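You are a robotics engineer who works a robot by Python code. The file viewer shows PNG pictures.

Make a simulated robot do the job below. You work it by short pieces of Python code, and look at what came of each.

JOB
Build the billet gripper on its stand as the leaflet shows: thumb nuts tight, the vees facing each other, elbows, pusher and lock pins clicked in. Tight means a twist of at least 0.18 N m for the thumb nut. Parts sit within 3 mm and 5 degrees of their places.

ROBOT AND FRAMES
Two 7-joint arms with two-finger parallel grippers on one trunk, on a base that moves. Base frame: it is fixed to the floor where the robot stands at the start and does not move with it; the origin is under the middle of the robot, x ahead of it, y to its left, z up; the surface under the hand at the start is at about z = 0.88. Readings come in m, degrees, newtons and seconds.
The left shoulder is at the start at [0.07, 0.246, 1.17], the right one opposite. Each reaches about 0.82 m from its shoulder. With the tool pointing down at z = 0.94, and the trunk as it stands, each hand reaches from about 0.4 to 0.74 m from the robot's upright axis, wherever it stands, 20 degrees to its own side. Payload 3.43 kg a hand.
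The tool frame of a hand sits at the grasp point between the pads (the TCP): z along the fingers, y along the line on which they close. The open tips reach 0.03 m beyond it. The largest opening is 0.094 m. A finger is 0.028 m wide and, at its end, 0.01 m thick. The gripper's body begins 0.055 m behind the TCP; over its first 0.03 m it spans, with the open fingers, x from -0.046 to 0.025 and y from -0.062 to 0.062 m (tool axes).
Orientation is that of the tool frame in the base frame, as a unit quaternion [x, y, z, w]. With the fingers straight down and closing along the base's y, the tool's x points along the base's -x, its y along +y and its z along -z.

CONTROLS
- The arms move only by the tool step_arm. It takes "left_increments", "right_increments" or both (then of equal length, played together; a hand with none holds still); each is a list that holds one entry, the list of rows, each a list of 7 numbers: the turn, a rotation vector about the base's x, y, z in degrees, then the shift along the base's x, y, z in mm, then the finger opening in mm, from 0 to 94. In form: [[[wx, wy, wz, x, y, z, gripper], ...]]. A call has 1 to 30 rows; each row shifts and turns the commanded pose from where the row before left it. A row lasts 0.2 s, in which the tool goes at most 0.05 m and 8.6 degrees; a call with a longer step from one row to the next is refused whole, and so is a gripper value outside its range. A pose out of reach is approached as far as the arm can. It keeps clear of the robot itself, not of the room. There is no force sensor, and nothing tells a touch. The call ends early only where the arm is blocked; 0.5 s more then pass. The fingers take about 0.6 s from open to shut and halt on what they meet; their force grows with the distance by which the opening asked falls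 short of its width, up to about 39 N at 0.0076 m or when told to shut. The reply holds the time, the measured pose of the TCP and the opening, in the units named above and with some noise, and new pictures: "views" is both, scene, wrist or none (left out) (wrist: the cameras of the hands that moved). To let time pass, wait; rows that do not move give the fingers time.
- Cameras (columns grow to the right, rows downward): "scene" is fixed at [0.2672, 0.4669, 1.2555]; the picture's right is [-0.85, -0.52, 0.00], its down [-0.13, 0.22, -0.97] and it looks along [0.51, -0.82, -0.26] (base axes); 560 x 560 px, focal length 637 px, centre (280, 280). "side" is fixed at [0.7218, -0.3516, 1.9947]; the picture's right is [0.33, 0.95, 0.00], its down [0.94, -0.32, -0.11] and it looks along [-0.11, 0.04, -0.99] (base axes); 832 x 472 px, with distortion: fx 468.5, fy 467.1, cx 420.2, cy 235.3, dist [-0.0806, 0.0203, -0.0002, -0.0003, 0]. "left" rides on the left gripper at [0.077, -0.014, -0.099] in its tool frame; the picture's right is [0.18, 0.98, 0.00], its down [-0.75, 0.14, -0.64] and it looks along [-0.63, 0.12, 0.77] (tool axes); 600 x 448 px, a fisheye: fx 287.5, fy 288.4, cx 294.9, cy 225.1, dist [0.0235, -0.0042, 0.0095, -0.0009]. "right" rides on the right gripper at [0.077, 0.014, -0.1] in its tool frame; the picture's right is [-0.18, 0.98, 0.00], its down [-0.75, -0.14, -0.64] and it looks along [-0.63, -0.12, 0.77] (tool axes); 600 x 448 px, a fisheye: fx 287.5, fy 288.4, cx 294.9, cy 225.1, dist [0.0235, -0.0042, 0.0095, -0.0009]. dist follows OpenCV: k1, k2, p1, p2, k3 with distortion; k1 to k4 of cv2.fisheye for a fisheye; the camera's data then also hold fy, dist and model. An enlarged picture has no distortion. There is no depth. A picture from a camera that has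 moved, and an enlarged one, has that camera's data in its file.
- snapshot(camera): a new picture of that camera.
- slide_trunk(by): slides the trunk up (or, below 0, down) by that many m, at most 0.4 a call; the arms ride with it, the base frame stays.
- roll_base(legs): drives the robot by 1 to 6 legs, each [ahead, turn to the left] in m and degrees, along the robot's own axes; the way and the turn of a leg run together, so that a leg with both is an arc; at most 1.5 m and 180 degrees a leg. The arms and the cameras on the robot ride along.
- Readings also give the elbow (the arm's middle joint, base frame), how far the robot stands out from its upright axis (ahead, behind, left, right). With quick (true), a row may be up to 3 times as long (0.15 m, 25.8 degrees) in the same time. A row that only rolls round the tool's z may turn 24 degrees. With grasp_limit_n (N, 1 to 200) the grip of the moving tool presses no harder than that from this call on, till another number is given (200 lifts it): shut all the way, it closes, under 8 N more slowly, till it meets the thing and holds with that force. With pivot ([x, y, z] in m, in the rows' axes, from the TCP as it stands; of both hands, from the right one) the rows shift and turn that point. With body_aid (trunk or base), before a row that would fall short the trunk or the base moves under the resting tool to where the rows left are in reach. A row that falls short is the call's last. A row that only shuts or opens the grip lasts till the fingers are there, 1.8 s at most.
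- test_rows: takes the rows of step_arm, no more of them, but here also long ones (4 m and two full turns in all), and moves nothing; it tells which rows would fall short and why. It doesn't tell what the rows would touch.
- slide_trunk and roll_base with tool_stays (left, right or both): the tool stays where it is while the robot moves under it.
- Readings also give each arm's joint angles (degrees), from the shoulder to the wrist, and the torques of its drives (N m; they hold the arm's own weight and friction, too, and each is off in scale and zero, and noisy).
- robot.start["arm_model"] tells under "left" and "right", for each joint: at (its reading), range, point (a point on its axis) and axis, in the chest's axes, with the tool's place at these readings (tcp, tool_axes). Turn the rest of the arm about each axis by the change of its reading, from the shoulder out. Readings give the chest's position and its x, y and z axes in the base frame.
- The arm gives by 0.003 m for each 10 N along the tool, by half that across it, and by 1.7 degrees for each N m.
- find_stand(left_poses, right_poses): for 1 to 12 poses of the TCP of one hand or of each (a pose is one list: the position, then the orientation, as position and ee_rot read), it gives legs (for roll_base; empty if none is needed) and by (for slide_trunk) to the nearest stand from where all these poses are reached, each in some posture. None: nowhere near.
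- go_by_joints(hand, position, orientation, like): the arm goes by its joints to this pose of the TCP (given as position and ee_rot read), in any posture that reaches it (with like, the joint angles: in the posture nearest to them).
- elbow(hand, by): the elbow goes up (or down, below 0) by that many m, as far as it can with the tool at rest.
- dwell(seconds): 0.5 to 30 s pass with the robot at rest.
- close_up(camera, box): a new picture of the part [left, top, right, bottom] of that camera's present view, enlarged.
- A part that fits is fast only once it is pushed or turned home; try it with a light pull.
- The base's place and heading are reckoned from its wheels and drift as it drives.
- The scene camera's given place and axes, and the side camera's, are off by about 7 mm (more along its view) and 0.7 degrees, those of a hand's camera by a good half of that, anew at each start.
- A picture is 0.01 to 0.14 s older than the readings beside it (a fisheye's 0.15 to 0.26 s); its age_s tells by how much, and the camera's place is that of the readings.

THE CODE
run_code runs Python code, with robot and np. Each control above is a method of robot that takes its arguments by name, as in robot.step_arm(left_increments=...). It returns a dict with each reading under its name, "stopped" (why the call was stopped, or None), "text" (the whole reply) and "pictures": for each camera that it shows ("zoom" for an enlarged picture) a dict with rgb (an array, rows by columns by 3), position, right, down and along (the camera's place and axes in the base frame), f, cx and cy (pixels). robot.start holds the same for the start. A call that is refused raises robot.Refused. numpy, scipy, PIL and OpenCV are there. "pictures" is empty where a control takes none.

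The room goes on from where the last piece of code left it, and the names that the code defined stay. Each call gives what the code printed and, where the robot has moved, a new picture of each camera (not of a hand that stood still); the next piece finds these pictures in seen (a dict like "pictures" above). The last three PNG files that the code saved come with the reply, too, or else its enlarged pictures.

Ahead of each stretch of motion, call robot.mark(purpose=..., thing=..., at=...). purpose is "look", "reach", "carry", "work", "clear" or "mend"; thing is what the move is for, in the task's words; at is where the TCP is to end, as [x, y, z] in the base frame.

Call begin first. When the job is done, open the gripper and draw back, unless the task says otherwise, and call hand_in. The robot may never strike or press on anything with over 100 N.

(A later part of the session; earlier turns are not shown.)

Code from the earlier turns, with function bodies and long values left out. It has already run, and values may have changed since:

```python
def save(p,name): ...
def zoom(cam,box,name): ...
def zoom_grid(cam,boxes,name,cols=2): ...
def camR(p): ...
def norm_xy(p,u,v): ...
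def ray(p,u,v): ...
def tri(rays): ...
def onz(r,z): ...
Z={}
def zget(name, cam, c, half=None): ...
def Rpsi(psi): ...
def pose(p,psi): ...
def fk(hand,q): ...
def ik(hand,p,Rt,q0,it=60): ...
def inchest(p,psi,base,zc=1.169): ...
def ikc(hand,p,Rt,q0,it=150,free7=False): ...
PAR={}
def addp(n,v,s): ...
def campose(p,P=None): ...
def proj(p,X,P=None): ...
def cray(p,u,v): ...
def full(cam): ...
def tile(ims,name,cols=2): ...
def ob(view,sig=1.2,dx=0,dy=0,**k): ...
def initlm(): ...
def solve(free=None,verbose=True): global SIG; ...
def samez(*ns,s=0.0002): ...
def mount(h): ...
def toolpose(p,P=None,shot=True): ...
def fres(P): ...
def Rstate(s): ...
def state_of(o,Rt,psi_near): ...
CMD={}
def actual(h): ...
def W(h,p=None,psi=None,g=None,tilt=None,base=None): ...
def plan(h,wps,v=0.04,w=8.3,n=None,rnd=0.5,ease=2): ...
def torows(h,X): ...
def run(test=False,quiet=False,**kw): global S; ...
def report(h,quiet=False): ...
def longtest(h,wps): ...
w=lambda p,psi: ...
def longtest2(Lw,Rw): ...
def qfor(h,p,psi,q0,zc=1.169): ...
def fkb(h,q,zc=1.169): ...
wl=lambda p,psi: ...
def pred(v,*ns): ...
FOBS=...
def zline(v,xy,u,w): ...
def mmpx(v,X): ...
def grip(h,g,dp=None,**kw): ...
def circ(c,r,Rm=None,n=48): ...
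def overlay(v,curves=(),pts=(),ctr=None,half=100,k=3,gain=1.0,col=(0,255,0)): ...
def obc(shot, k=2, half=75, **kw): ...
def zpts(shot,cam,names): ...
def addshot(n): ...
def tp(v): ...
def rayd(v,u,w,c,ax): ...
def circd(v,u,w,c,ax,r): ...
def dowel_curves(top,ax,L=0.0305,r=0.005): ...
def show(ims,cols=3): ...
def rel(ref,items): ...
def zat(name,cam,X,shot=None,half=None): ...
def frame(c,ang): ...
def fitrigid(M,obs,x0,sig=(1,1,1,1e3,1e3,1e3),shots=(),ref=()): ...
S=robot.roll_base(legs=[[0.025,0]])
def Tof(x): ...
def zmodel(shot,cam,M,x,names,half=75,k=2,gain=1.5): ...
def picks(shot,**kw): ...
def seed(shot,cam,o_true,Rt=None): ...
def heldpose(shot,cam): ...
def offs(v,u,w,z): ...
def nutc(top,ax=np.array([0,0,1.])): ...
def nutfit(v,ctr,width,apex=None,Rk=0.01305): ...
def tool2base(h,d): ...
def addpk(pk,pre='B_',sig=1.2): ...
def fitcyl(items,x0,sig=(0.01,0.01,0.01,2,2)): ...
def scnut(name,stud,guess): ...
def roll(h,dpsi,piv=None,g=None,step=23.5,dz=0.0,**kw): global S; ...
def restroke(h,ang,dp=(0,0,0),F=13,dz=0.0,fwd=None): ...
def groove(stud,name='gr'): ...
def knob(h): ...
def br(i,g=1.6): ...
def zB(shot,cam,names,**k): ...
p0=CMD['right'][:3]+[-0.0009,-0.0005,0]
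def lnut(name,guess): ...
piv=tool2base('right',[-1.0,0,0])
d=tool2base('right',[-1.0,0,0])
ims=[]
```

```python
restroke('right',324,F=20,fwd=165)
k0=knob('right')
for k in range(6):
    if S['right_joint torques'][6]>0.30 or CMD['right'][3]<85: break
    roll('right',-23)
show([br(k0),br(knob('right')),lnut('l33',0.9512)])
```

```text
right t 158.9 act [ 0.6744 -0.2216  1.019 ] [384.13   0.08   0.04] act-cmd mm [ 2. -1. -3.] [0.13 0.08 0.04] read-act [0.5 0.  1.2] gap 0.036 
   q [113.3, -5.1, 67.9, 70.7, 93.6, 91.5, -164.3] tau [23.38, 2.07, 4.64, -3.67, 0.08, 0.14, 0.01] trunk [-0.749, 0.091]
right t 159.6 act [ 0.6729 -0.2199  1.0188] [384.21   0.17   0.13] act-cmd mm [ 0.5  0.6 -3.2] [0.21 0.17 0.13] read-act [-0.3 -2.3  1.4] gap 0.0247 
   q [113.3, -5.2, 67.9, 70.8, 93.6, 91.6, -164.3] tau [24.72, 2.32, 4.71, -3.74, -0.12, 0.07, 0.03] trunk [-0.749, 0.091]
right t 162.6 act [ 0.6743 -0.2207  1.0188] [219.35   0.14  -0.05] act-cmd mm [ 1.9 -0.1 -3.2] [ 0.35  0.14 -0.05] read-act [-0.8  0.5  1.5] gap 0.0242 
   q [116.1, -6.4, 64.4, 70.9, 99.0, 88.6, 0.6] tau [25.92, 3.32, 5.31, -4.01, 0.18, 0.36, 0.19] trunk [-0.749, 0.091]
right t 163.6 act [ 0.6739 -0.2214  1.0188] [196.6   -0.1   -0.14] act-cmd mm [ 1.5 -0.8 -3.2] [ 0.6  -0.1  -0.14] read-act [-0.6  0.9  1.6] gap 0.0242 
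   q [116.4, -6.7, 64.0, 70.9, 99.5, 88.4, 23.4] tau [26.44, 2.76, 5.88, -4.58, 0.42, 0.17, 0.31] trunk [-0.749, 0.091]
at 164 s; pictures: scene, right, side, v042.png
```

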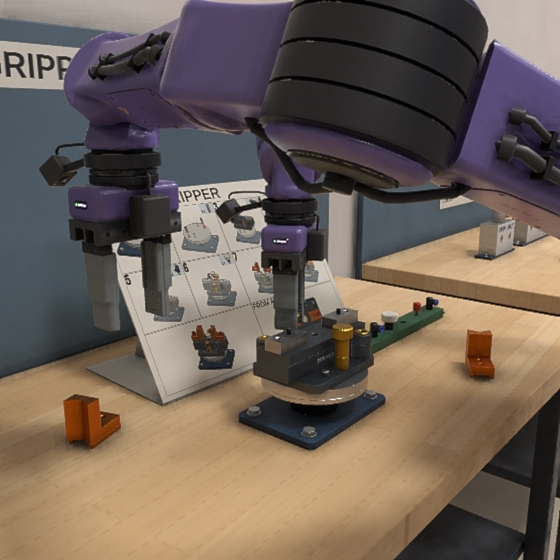

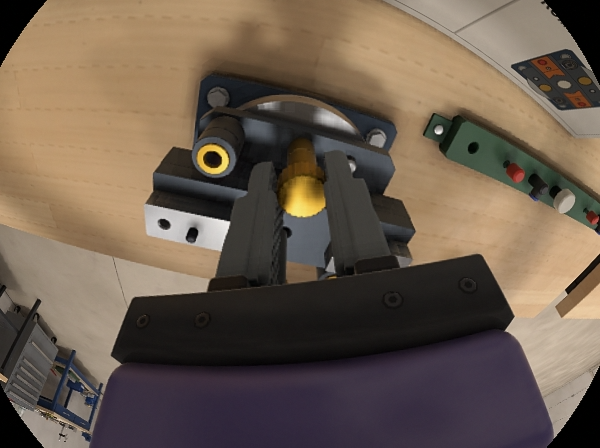

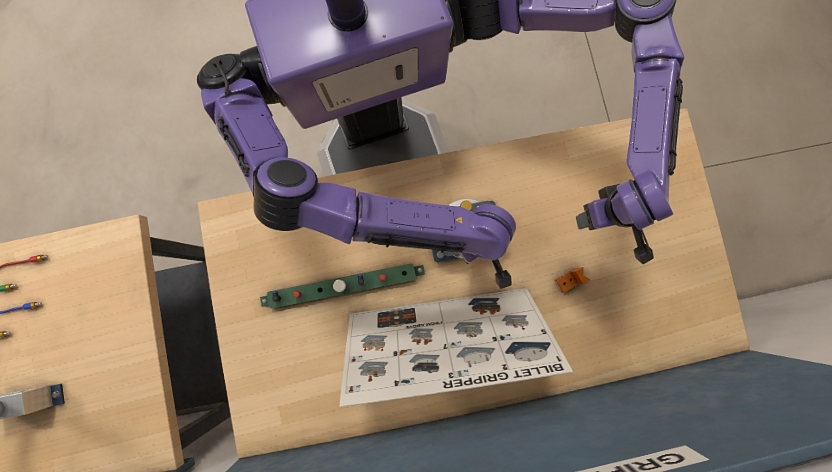

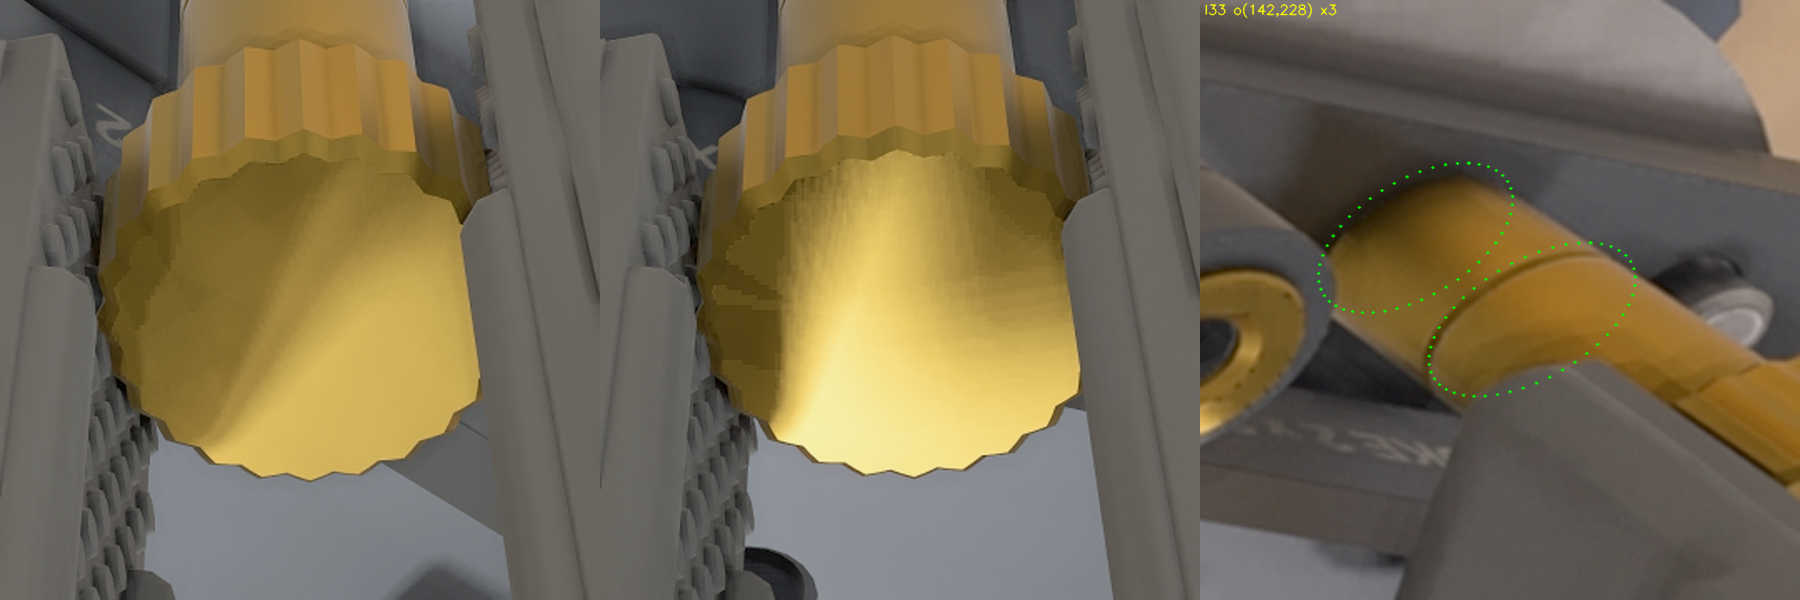

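```python
roll('right',-12,grasp_limit_n=24)
for e,rs in (('elb1',[('sd_rackR',751,561-474),('sc_rackL',381,307),('r1_rackL',153,325)]),('elb2',[('sd_rackR',240,664-474),('sc_rackR',425,269),('r1_rackR',113,326)])):
    X,er=tri([cray(Z[v],u,w_) for v,u,w_ in rs]); d=X-PAR[e]; print(e,PAR[e],(d*1000).round(1),np.degrees(np.arctan2(d[1],d[0])).round(1),np.round(er,4))
zat('sd34','side',(PAR['elb1']+PAR['elb2'])/2); zat('sc34','scene',PAR['pusher'])
show([overlay('sd34',pts=[PAR[n] for n in ('elb1','elb2','pusher','pin2')],k=1),overlay('sc34',pts=[PAR[n] for n in ('elb1','elb2','pusher','pin2')],k=1)])
```

```text
right t 164.4 act [ 0.6757 -0.2202  1.019 ] [184.7   -0.01   0.01] act-cmd mm [ 3.3  0.4 -3. ] [ 0.7  -0.01  0.01] read-act [-2.2 -0.3  1.4] gap 0.0243 
   q [117.4, -7.2, 62.6, 70.6, 101.8, 87.6, 34.8] tau [27.96, 3.71, 5.36, -6.0, 0.01, -0.14, 0.36] trunk [-0.749, 0.091]
elb1 [ 0.6663 -0.4827  0.9191] [-13.9   2.6  -6.4] 169.6 [0.0001 0.0005 0.0005]
elb2 [ 0.6393 -0.681   0.9191] [-14.3   1.9  -6.7] 172.6 [0.0006 0.0005 0.0005]
at 164 s; pictures: scene, right, side, v043.png
```

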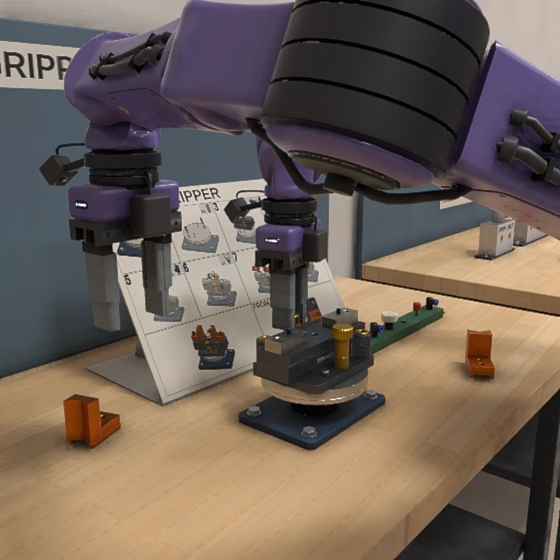

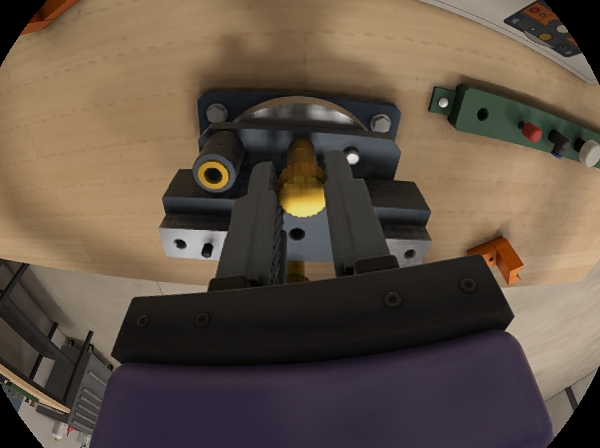

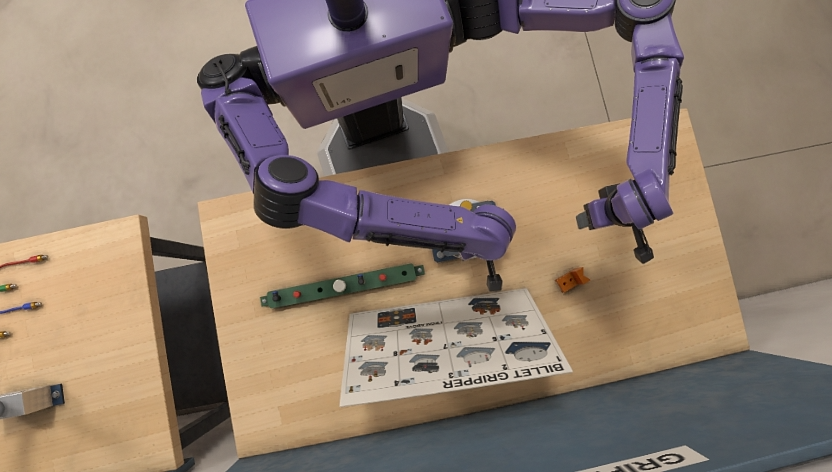

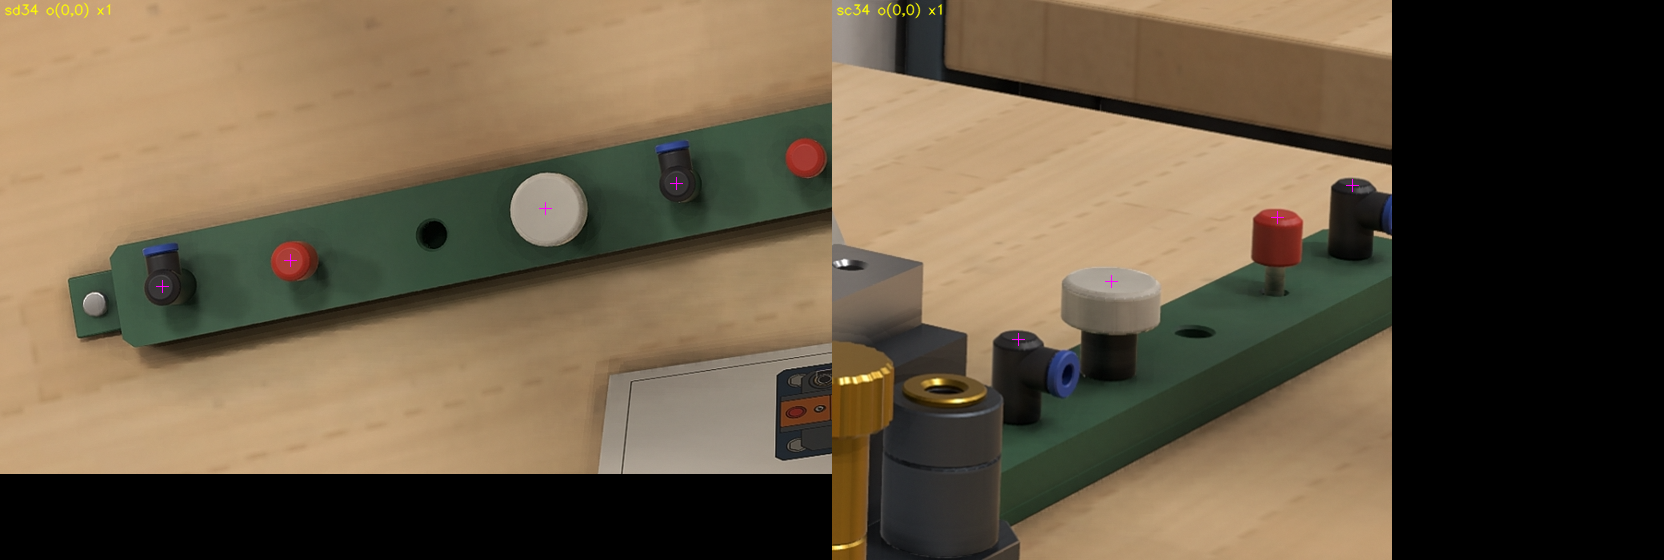

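```python
p0=CMD['right'][:3].copy()
robot.mark(purpose='clear',thing='second thumb nut',at=list(map(float,p0+[0,0,0.04])))
run(right=np.array([W('right',g=38)]),quiet=True,grasp_limit_n=200)
he=np.r_[PAR['elb1'][:2]+[-0.0005,0],0.963]
robot.mark(purpose='reach',thing='first elbow',at=[float(he[0]),float(he[1]),0.934])
run(right=plan('right',[W('right',[p0[0],p0[1],1.065],tilt=[0,0]),W('right',[he[0],he[1]+0.1,1.055],175,32,[0,0]),W('right',[he[0],he[1],1.0],172,30,[0,0]),W('right',he,172,30,[0,0])],v=0.04,rnd=0.4))
seed('R35','right',CMD['right'][:3]+[0.0008,0,-0.001])
zat('r35','right',PAR['elb1'],'R35'); zat('sc35','scene',PAR['elb1'])
show([overlay('r35',[circ(PAR['elb1'],0.005)],k=1,gain=1.5),overlay('sc35',k=1)])
show(zB('R35','right',['elb1','pin1','pusher','screwL'],half=150,k=1),4)
```

```text
right t 168.6 act [ 0.6674 -0.4841  0.9619] [172.25  -0.17  -0.24] act-cmd mm [ 1.5 -1.3 -1.1] [ 0.25 -0.17 -0.24] read-act [-0.9 -0.7  0.4] gap 0.0309 
   q [124.3, 35.3, 46.8, 107.4, 91.2, 74.6, 42.6] tau [21.21, -1.23, 5.14, -2.7, 0.02, -0.14, 0.01] trunk [-0.749, 0.091]
at 169 s; pictures: scene, right, side, v044.png, v045.png
```

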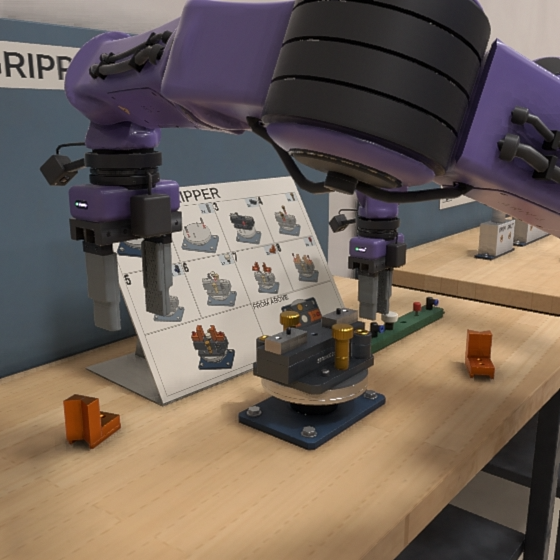

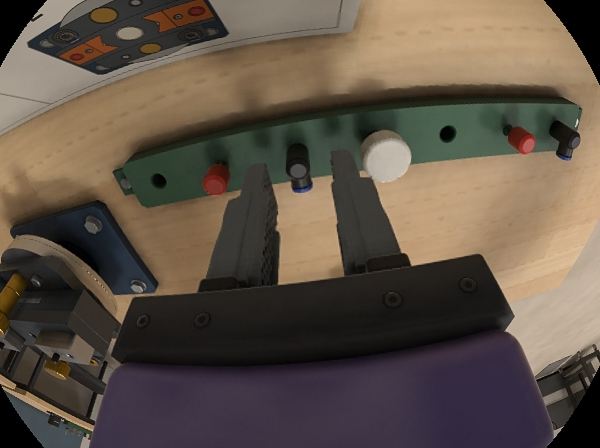

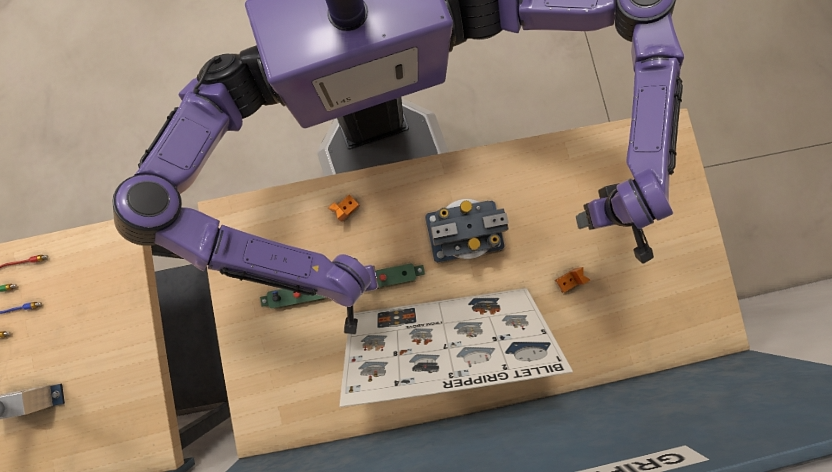

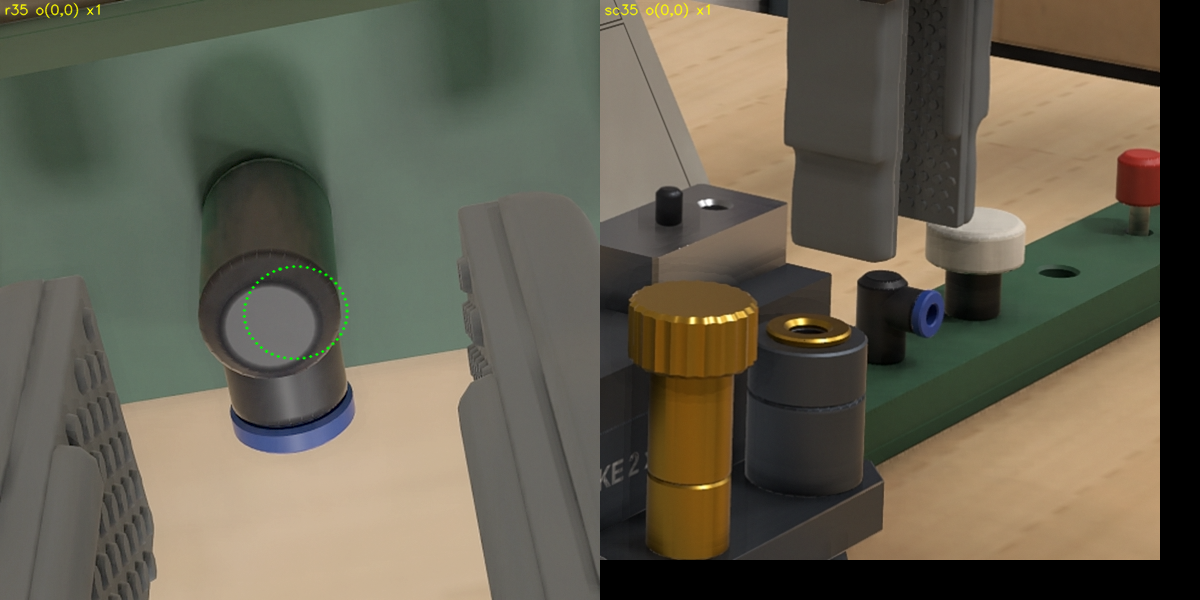

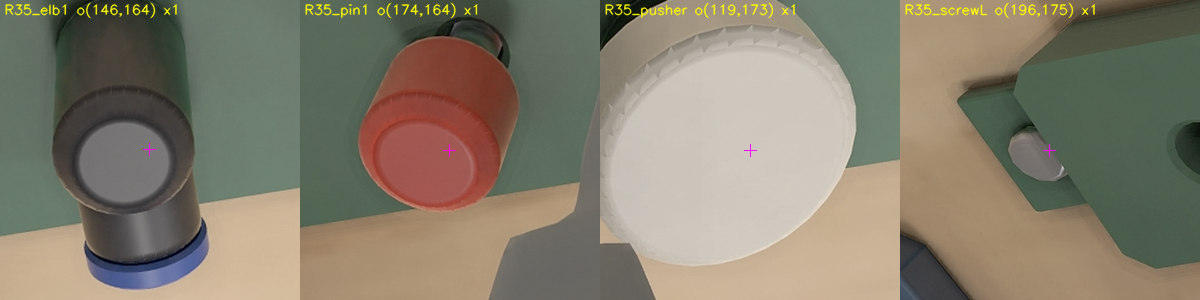

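```python
addpk(picks('R35',elb1=(124,162),pin1=(126,162),pusher=(122,158)))
FOBS+=[('sc35','r35','f_tip',-1,-1,0.0309,294,260,1.5),('sc35','r35','f_tip',-1,1,0.0309,358,225,1.5)]
solve(free=['R35'],verbose=False); print(fres(PAR)[-2:].round(1))
o,R=tp('r35'); print('true-cmd',((o-CMD['right'][:3])*1000).round(1))
d=offs('r35',270,326,PAR['elb1'][2])
tgt=CMD['right'][:3]+d+[0,0,0.9335-o[2]]
run(right=plan('right',[W('right',np.r_[tgt[:2],tgt[2]+0.018],g=26),W('right',tgt,g=24)],v=0.012),quiet=True)
grip('right',0)
seed('R36','right',np.r_[PAR['elb1'][:2],0.9335]); zat('r36','right',PAR['elb1'],'R36'); zat('sc36','scene',PAR['elb1'])
show([overlay('r36',[circ(PAR['elb1'],0.005)],k=1,gain=1.5),overlay('sc36',k=1)])
```

```text
[[ 2.9 -3.6]
 [ 1.6  0.7]]
r35 tool [ 0.6669 -0.4854  0.9618] [172.13  -0.37  -0.21] vs camera reading mm [-0.4 -1.4 -0.1]
true-cmd [ 1.1 -2.7 -1.2]
r35 offset base mm [-0.9  2.9  0. ] tool [-1.3 -2.7 -0. ] tool z 0.9618 mm/px 0.0976
right t 170.7 act [ 0.6682 -0.4816  0.9336] [172.1   -0.44  -0.17] act-cmd mm [ 3.3 -1.8 -1.1] [ 0.1  -0.44 -0.17] read-act [-1.8 -1.   0.1] gap 0.0125 
   q [120.7, 33.8, 46.2, 106.5, 89.7, 71.5, 45.3] tau [22.46, -1.89, 6.1, -1.43, 0.33, -1.0, 0.06] trunk [-0.749, 0.091]
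at 171 s; pictures: scene, right, side, v046.png
```

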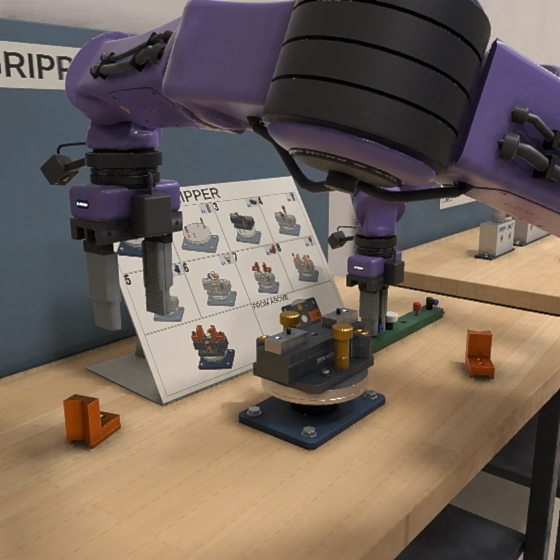

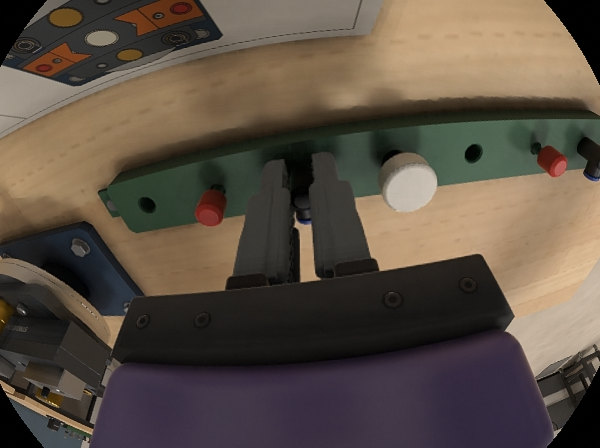

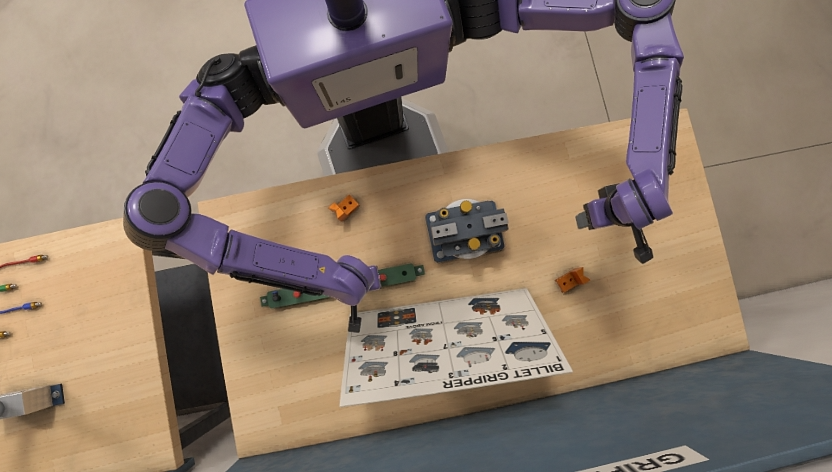

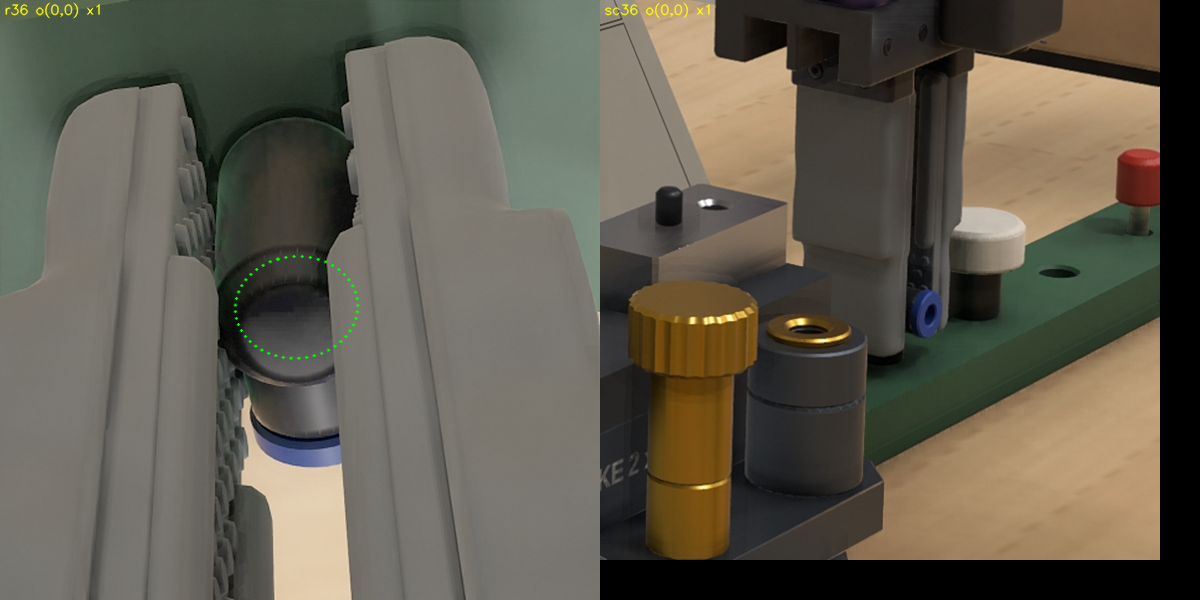

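```python
pF=PAR['B_portF']; print(pF,PAR['B_portN'],PAR['B_bctr'])
hov=np.r_[pF[:2]+[0.001,0],1.047]
p0=CMD['right'][:3].copy()
robot.mark(purpose='carry',thing='first elbow',at=[float(hov[0]),float(hov[1]),1.022])
X=plan('right',[W('right',p0+[0.0003,-0.0006,0.003]),W('right',p0+[0.0003,-0.0006,0.03]),W('right',[p0[0],p0[1]+0.04,1.06]),W('right',[hov[0],-0.32,1.082]),W('right',[hov[0],hov[1],1.082]),W('right',hov)],v=0.035,rnd=0.4)
run(test=True,right=X); run(right=X)
seed('R37','right',CMD['right'][:3]+[0.001,0,-0.0015]); seed('L37','left',toolpose(Z['l27'])[0])
c=pF+[0,0,0.012]
zat('r37','right',c,'R37'); zat('l37','left',c,'L37'); zat('sc37','scene',c)
show([overlay('r37',k=1,gain=1.5),overlay('l37',ctr=c,half=150,k=2,gain=1.5),overlay('sc37',ctr=c,half=100,k=3,gain=1.5)],3)
show(zB('L37','left',['boltFL','boltNL','B_portF','B_chL'])+zB('R37','right',['B_portF','B_chL','boltFL','B_cpL'],half=100,k=1.5),4)
```

```text
[ 0.678  -0.1726  0.9847] [ 0.5874 -0.2572  0.9847] [ 0.6325 -0.2148  0.9852]
15 rows every row is in reach
right t 174.3 act [ 0.6791 -0.1718  1.0443] [172.25  -0.2    0.12] act-cmd mm [ 0.1  0.8 -2.7] [ 0.25 -0.2   0.12] read-act [0.6 0.3 0.3] gap 0.0124 
   q [116.4, -18.3, 63.1, 53.9, 102.6, 95.7, 40.5] tau [23.0, 4.03, 3.63, -4.41, -0.04, -0.13, 0.09] trunk [-0.749, 0.091]
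at 174 s; pictures: scene, right, side, v047.png, v048.png
```

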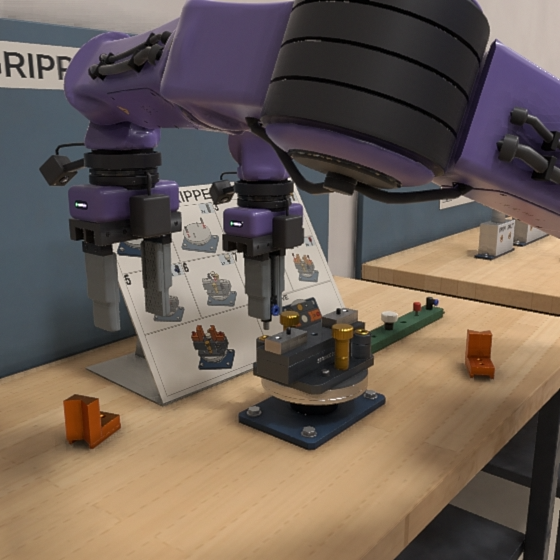

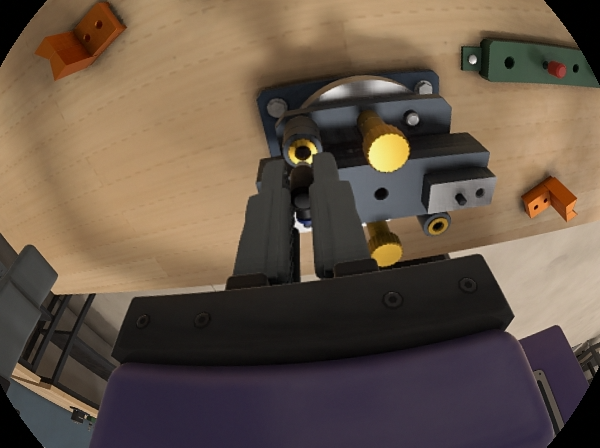

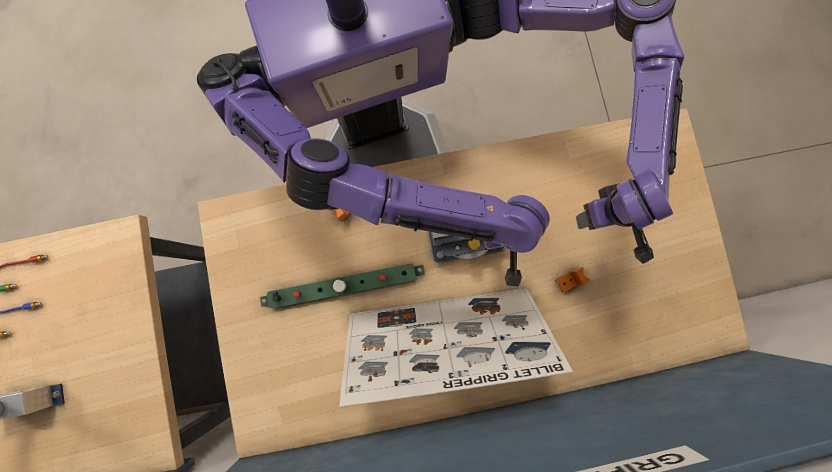

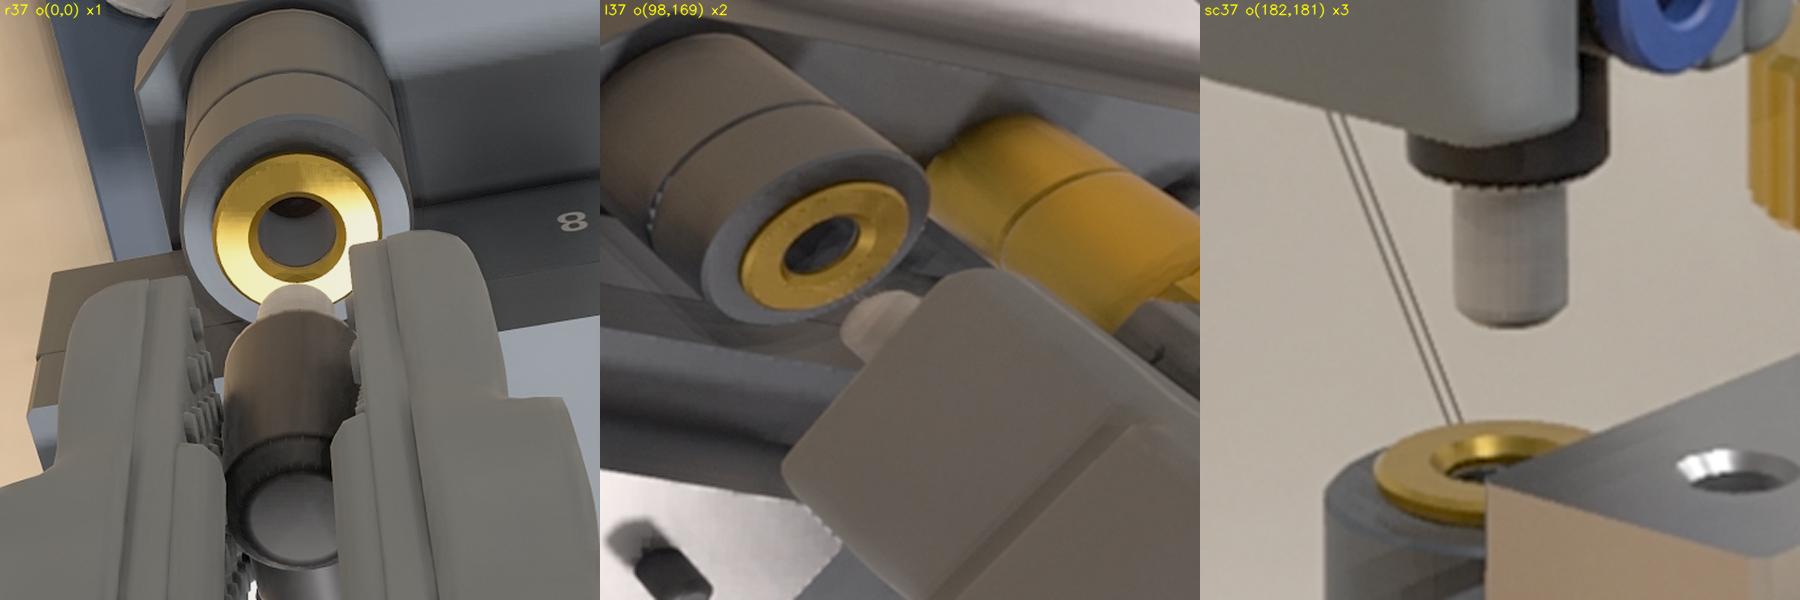

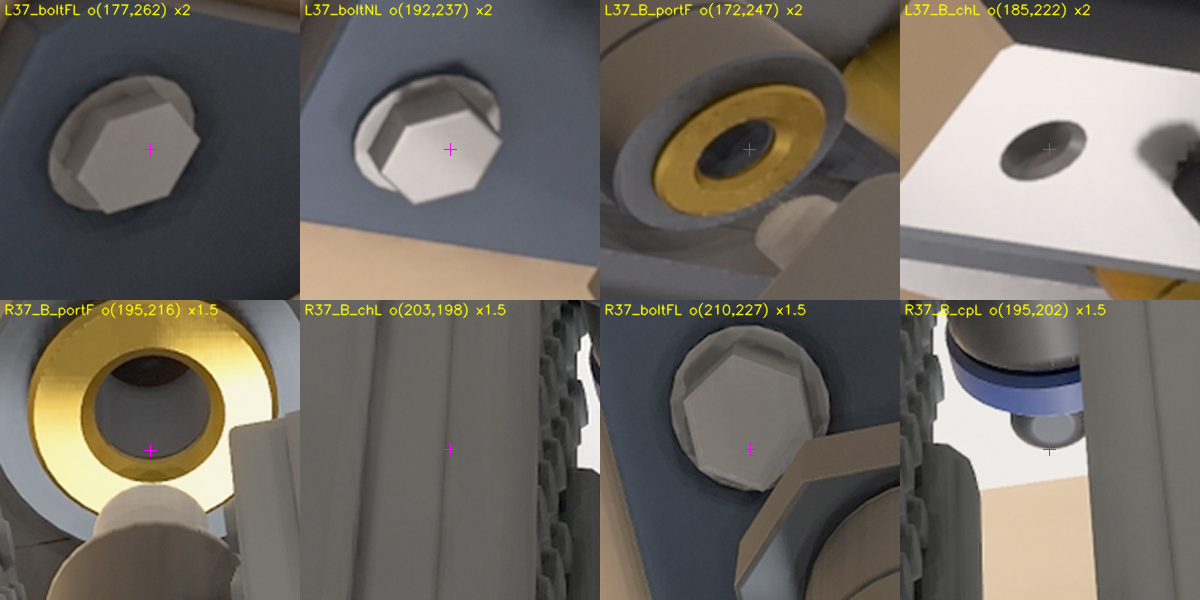

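```python
t3=lambda o,k,u,w_:(o[0]+u/k,o[1]+w_/k)
X=rel(pF,[('sc37',t3((182,181),3,303,463),t3((182,181),3,310.5,313)),('r37',(297,236),(296,316)),('l37',t3((98,169),2,226,245),t3((98,169),2,275,315))])
print(proj(Z['sc37'],pF),t3((182,181),3,303,463))
# elbow top for the tilt
for v,uv in (('r37',(290,516)),): print('top by hand camera at +33.2mm',(onz(cray(Z[v],*(np.array(uv)+proj(Z[v],pF)-(297,236))),X[2]+0.0332)-X)*1000)
```

```text
rel mm [-2.1  1.3 12.1] miss [0.67 0.47 0.4 ]
[282.7173 336.2404] (283.0, 335.33333333333337)
top by hand camera at +33.2mm [-1.0427  1.4742 33.2   ]
at 174 s; pictures: none, as the robot has not moved
```

```python
addpk(picks('L37',boltFL=(137,157),boltNL=(140,158),B_portF=(140,150),B_chL=(144,151)))
addpk(picks('R37',B_portF=(153,115),boltFL=(148,122),B_cpL=(150,128)))
solve(free=['L37','R37'],verbose=False); o,R=tp('r37')
for v in ('r37','l37'): print(v,proj(Z[v],pF))
its=[('sc37',t3((182,181),3,303,463),t3((182,181),3,310.5,313)),('r37',(297,236),(296,319)),('l37',t3((98,169),2,226,245),t3((98,169),2,275,315))]
for i,j in ((0,1),(0,2),(1,2)): X=rel(pF,[its[i],its[j]])
X=rel(pF,its); print('in tool',R.T@(X-o)*1000)
def elbc(X): return [circ(X,0.0032),circ(X+[0,0,0.0008],0.004),circ(X+[0,0,0.0112],0.007),circ(X+[0,0,0.0335],0.0046),circ(pF,0.009),circ(pF,0.005)]
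show([overlay('r37',elbc(X),k=1,gain=1.5),overlay('l37',elbc(X),ctr=c,half=100,k=3,gain=1.5),overlay('sc37',elbc(X),ctr=c,half=100,k=3,gain=1.5)],3)
```

```text
r37 tool [ 0.6767 -0.1715  1.0438] [172.32  -0.2    0.13] vs camera reading mm [-2.5  0.3 -0.5]
r37 [296.3254 237.4418]
l37 [210.2428 292.9046]
rel mm [-2.4  1.6 11.9] miss [0.58 0.58]
rel mm [-1.8  1.2 11.9] miss [0.5 0.5]
rel mm [-2.2  1.2 12.6] miss [0.32 0.32]
rel mm [-2.2  1.3 12.1] miss [0.72 0.58 0.43]
in tool [-0.7563 -0.3132 46.9106]
at 174 s; pictures: v049.png
```

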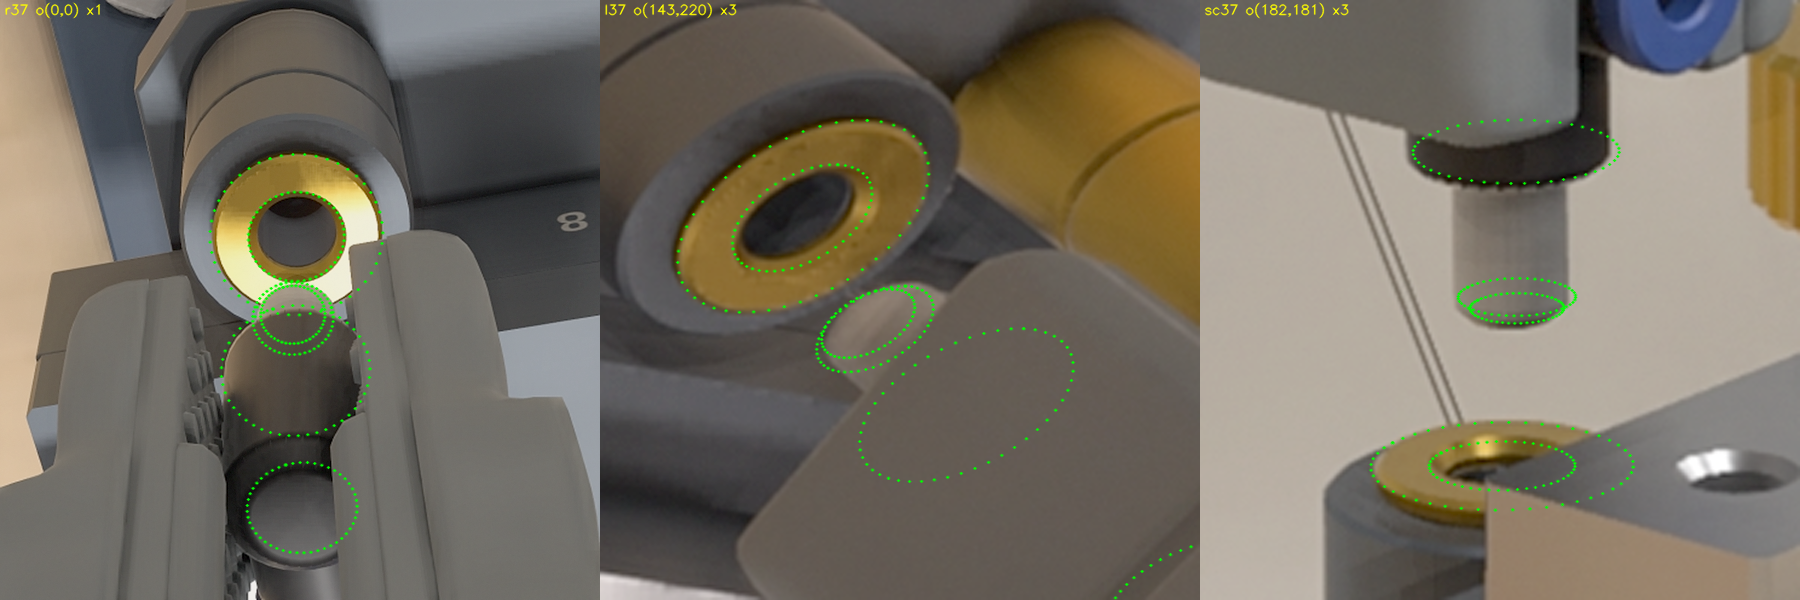

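```python
p0=CMD['right'][:3]+[0.002,-0.0013,0]
run(right=plan('right',[W('right',p0+[0,0,-0.006]),W('right',p0+[0,0,-0.026])],v=0.005))
def elbv(tag,P,cams=('scene','right')):
    ims=[]
    for cam in cams:
        v=tag+cam; zat(v,cam,P+[0,0,0.008],{'left':'L37','right':'R'+tag}.get(cam))
        ims.append(overlay(v,[circ(P,0.007)] if cam=='scene' else [],ctr=P+[0,0,0.008],half=100 if cam!='right' else 200,k=3 if cam!='right' else 1.5,gain=1.5))
    return ims
show(elbv('38',pF,('scene','right','left')))
```

```text
right t 176.2 act [ 0.6812 -0.1714  1.0233] [172.11   0.16   0.08] act-cmd mm [0.1 2.5 2.3] [0.11 0.16 0.08] read-act [-1.  -2.6 -0.9] gap 0.0124 
   q [113.9, -17.8, 62.5, 54.7, 102.0, 92.9, 42.0] tau [20.34, 3.71, 1.78, -3.57, -0.62, -0.66, 0.09] trunk [-0.749, 0.091]
at 176 s; pictures: scene, right, side, v050.png
```

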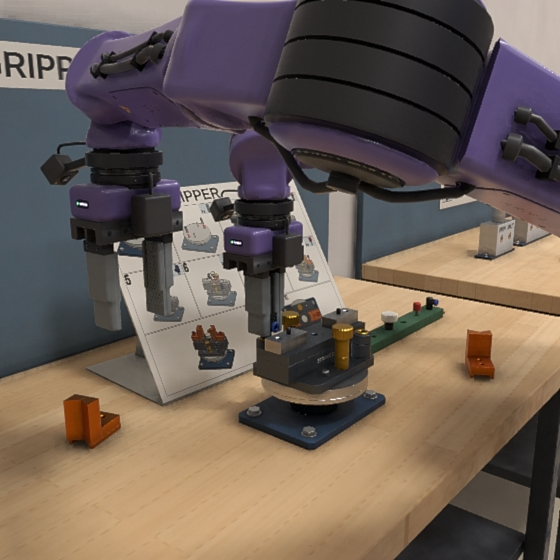

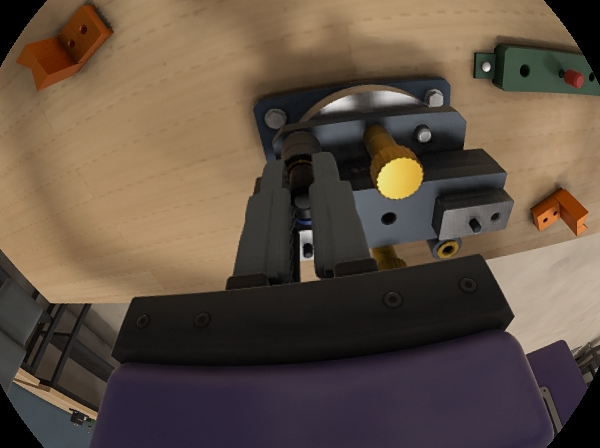

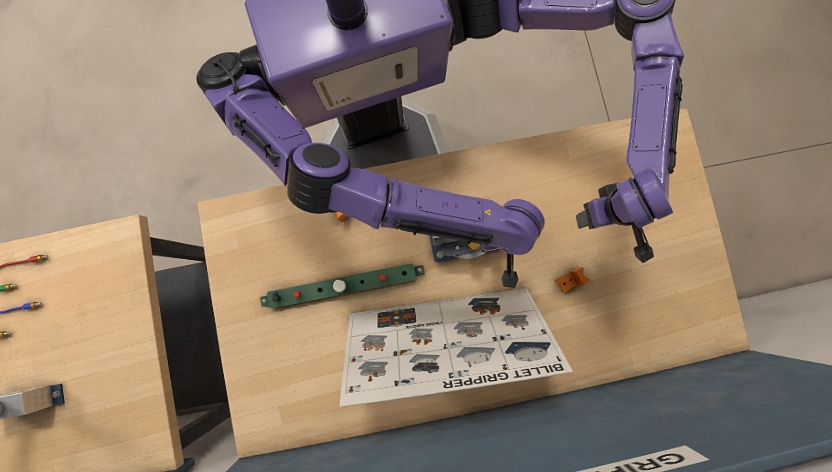

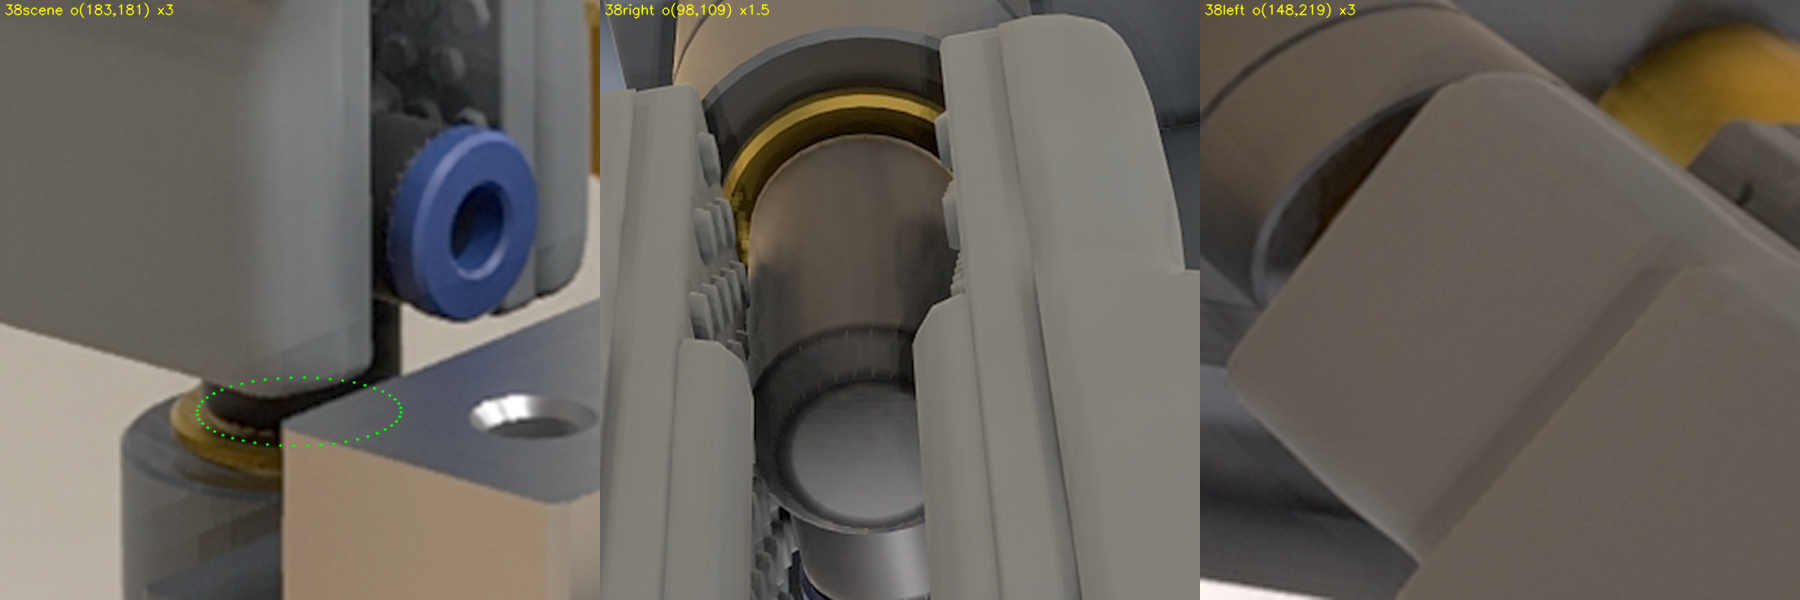

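```python
run(right=plan('right',[W('right',CMD['right'][:3]+[0,0,-0.0035])],v=0.002))
show(elbv('39',pF,('scene','right')))
```

```text
right t 177.1 act [ 0.6811 -0.1715  1.0232] [172.06   0.24   0.  ] act-cmd mm [0.1 2.4 5.7] [0.06 0.24 0.  ] read-act [-1.  -2.6 -0.8] gap 0.0124 
   q [113.8, -17.8, 62.5, 54.7, 102.0, 92.8, 42.0] tau [14.26, 3.15, 0.7, -2.02, -0.57, -0.51, 0.06] trunk [-0.749, 0.091]
at 177 s; pictures: scene, side, v051.png
```

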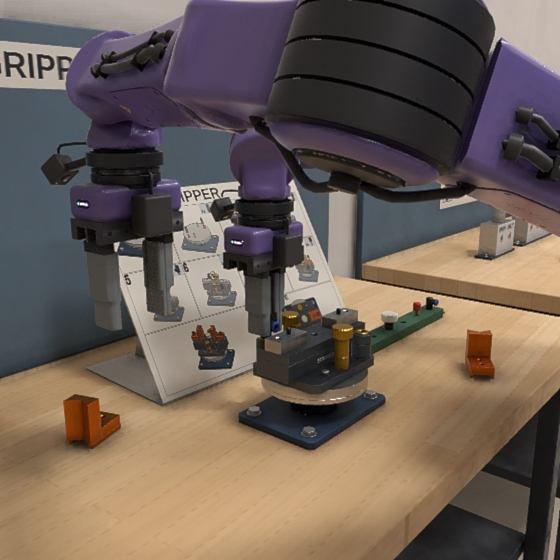

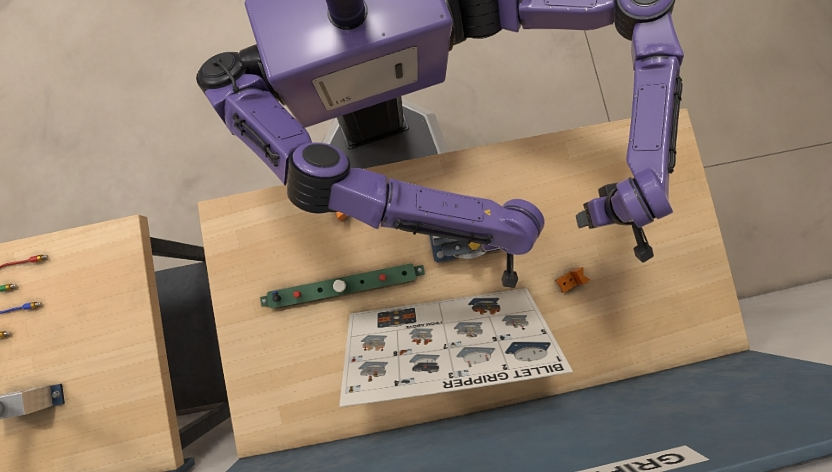

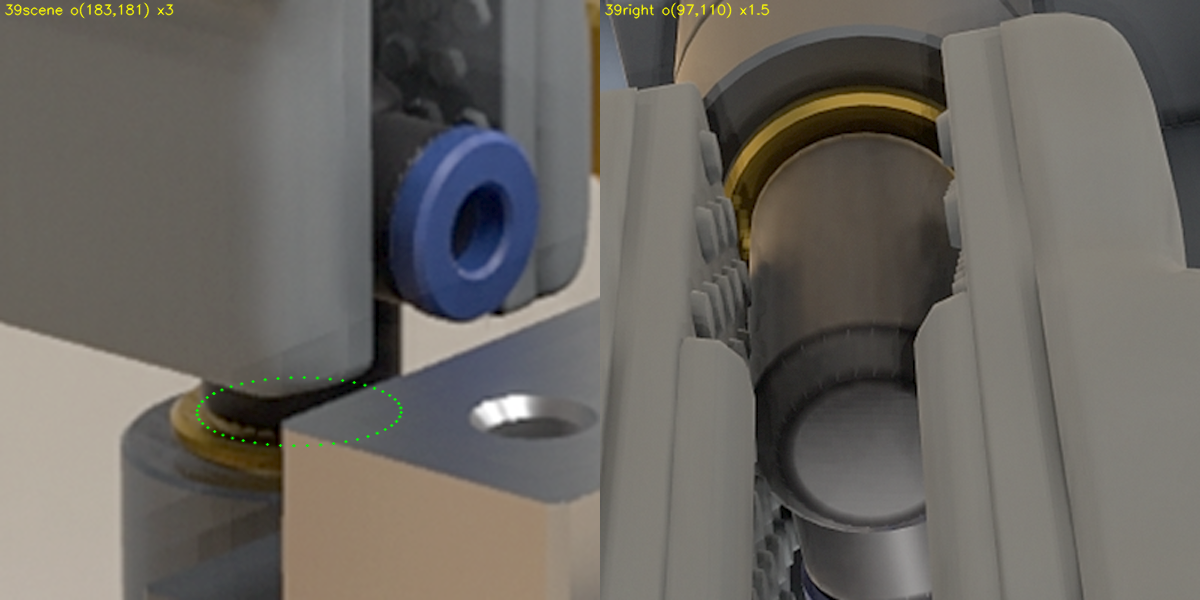

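```python
robot.mark(purpose='work',thing='first elbow (light pull to try the click)',at=list(map(float,CMD['right'][:3]+[0,0,0.0075])))
run(right=plan('right',[W('right',CMD['right'][:3]+[0,0,0.0078])],v=0.004))
show(elbv('40',pF,('scene','right')))
```

```text
right t 178.2 act [ 0.6812 -0.1713  1.0232] [172.03   0.08   0.21] act-cmd mm [ 0.1  2.5 -2.1] [0.03 0.08 0.21] read-act [-1.  -2.7 -0.7] gap 0.0124 
   q [114.0, -17.8, 62.6, 54.8, 102.0, 93.1, 42.0] tau [25.79, 4.46, 3.02, -5.51, -0.72, -0.54, -0.03] trunk [-0.749, 0.091]
at 178 s; pictures: scene, side, v052.png
```

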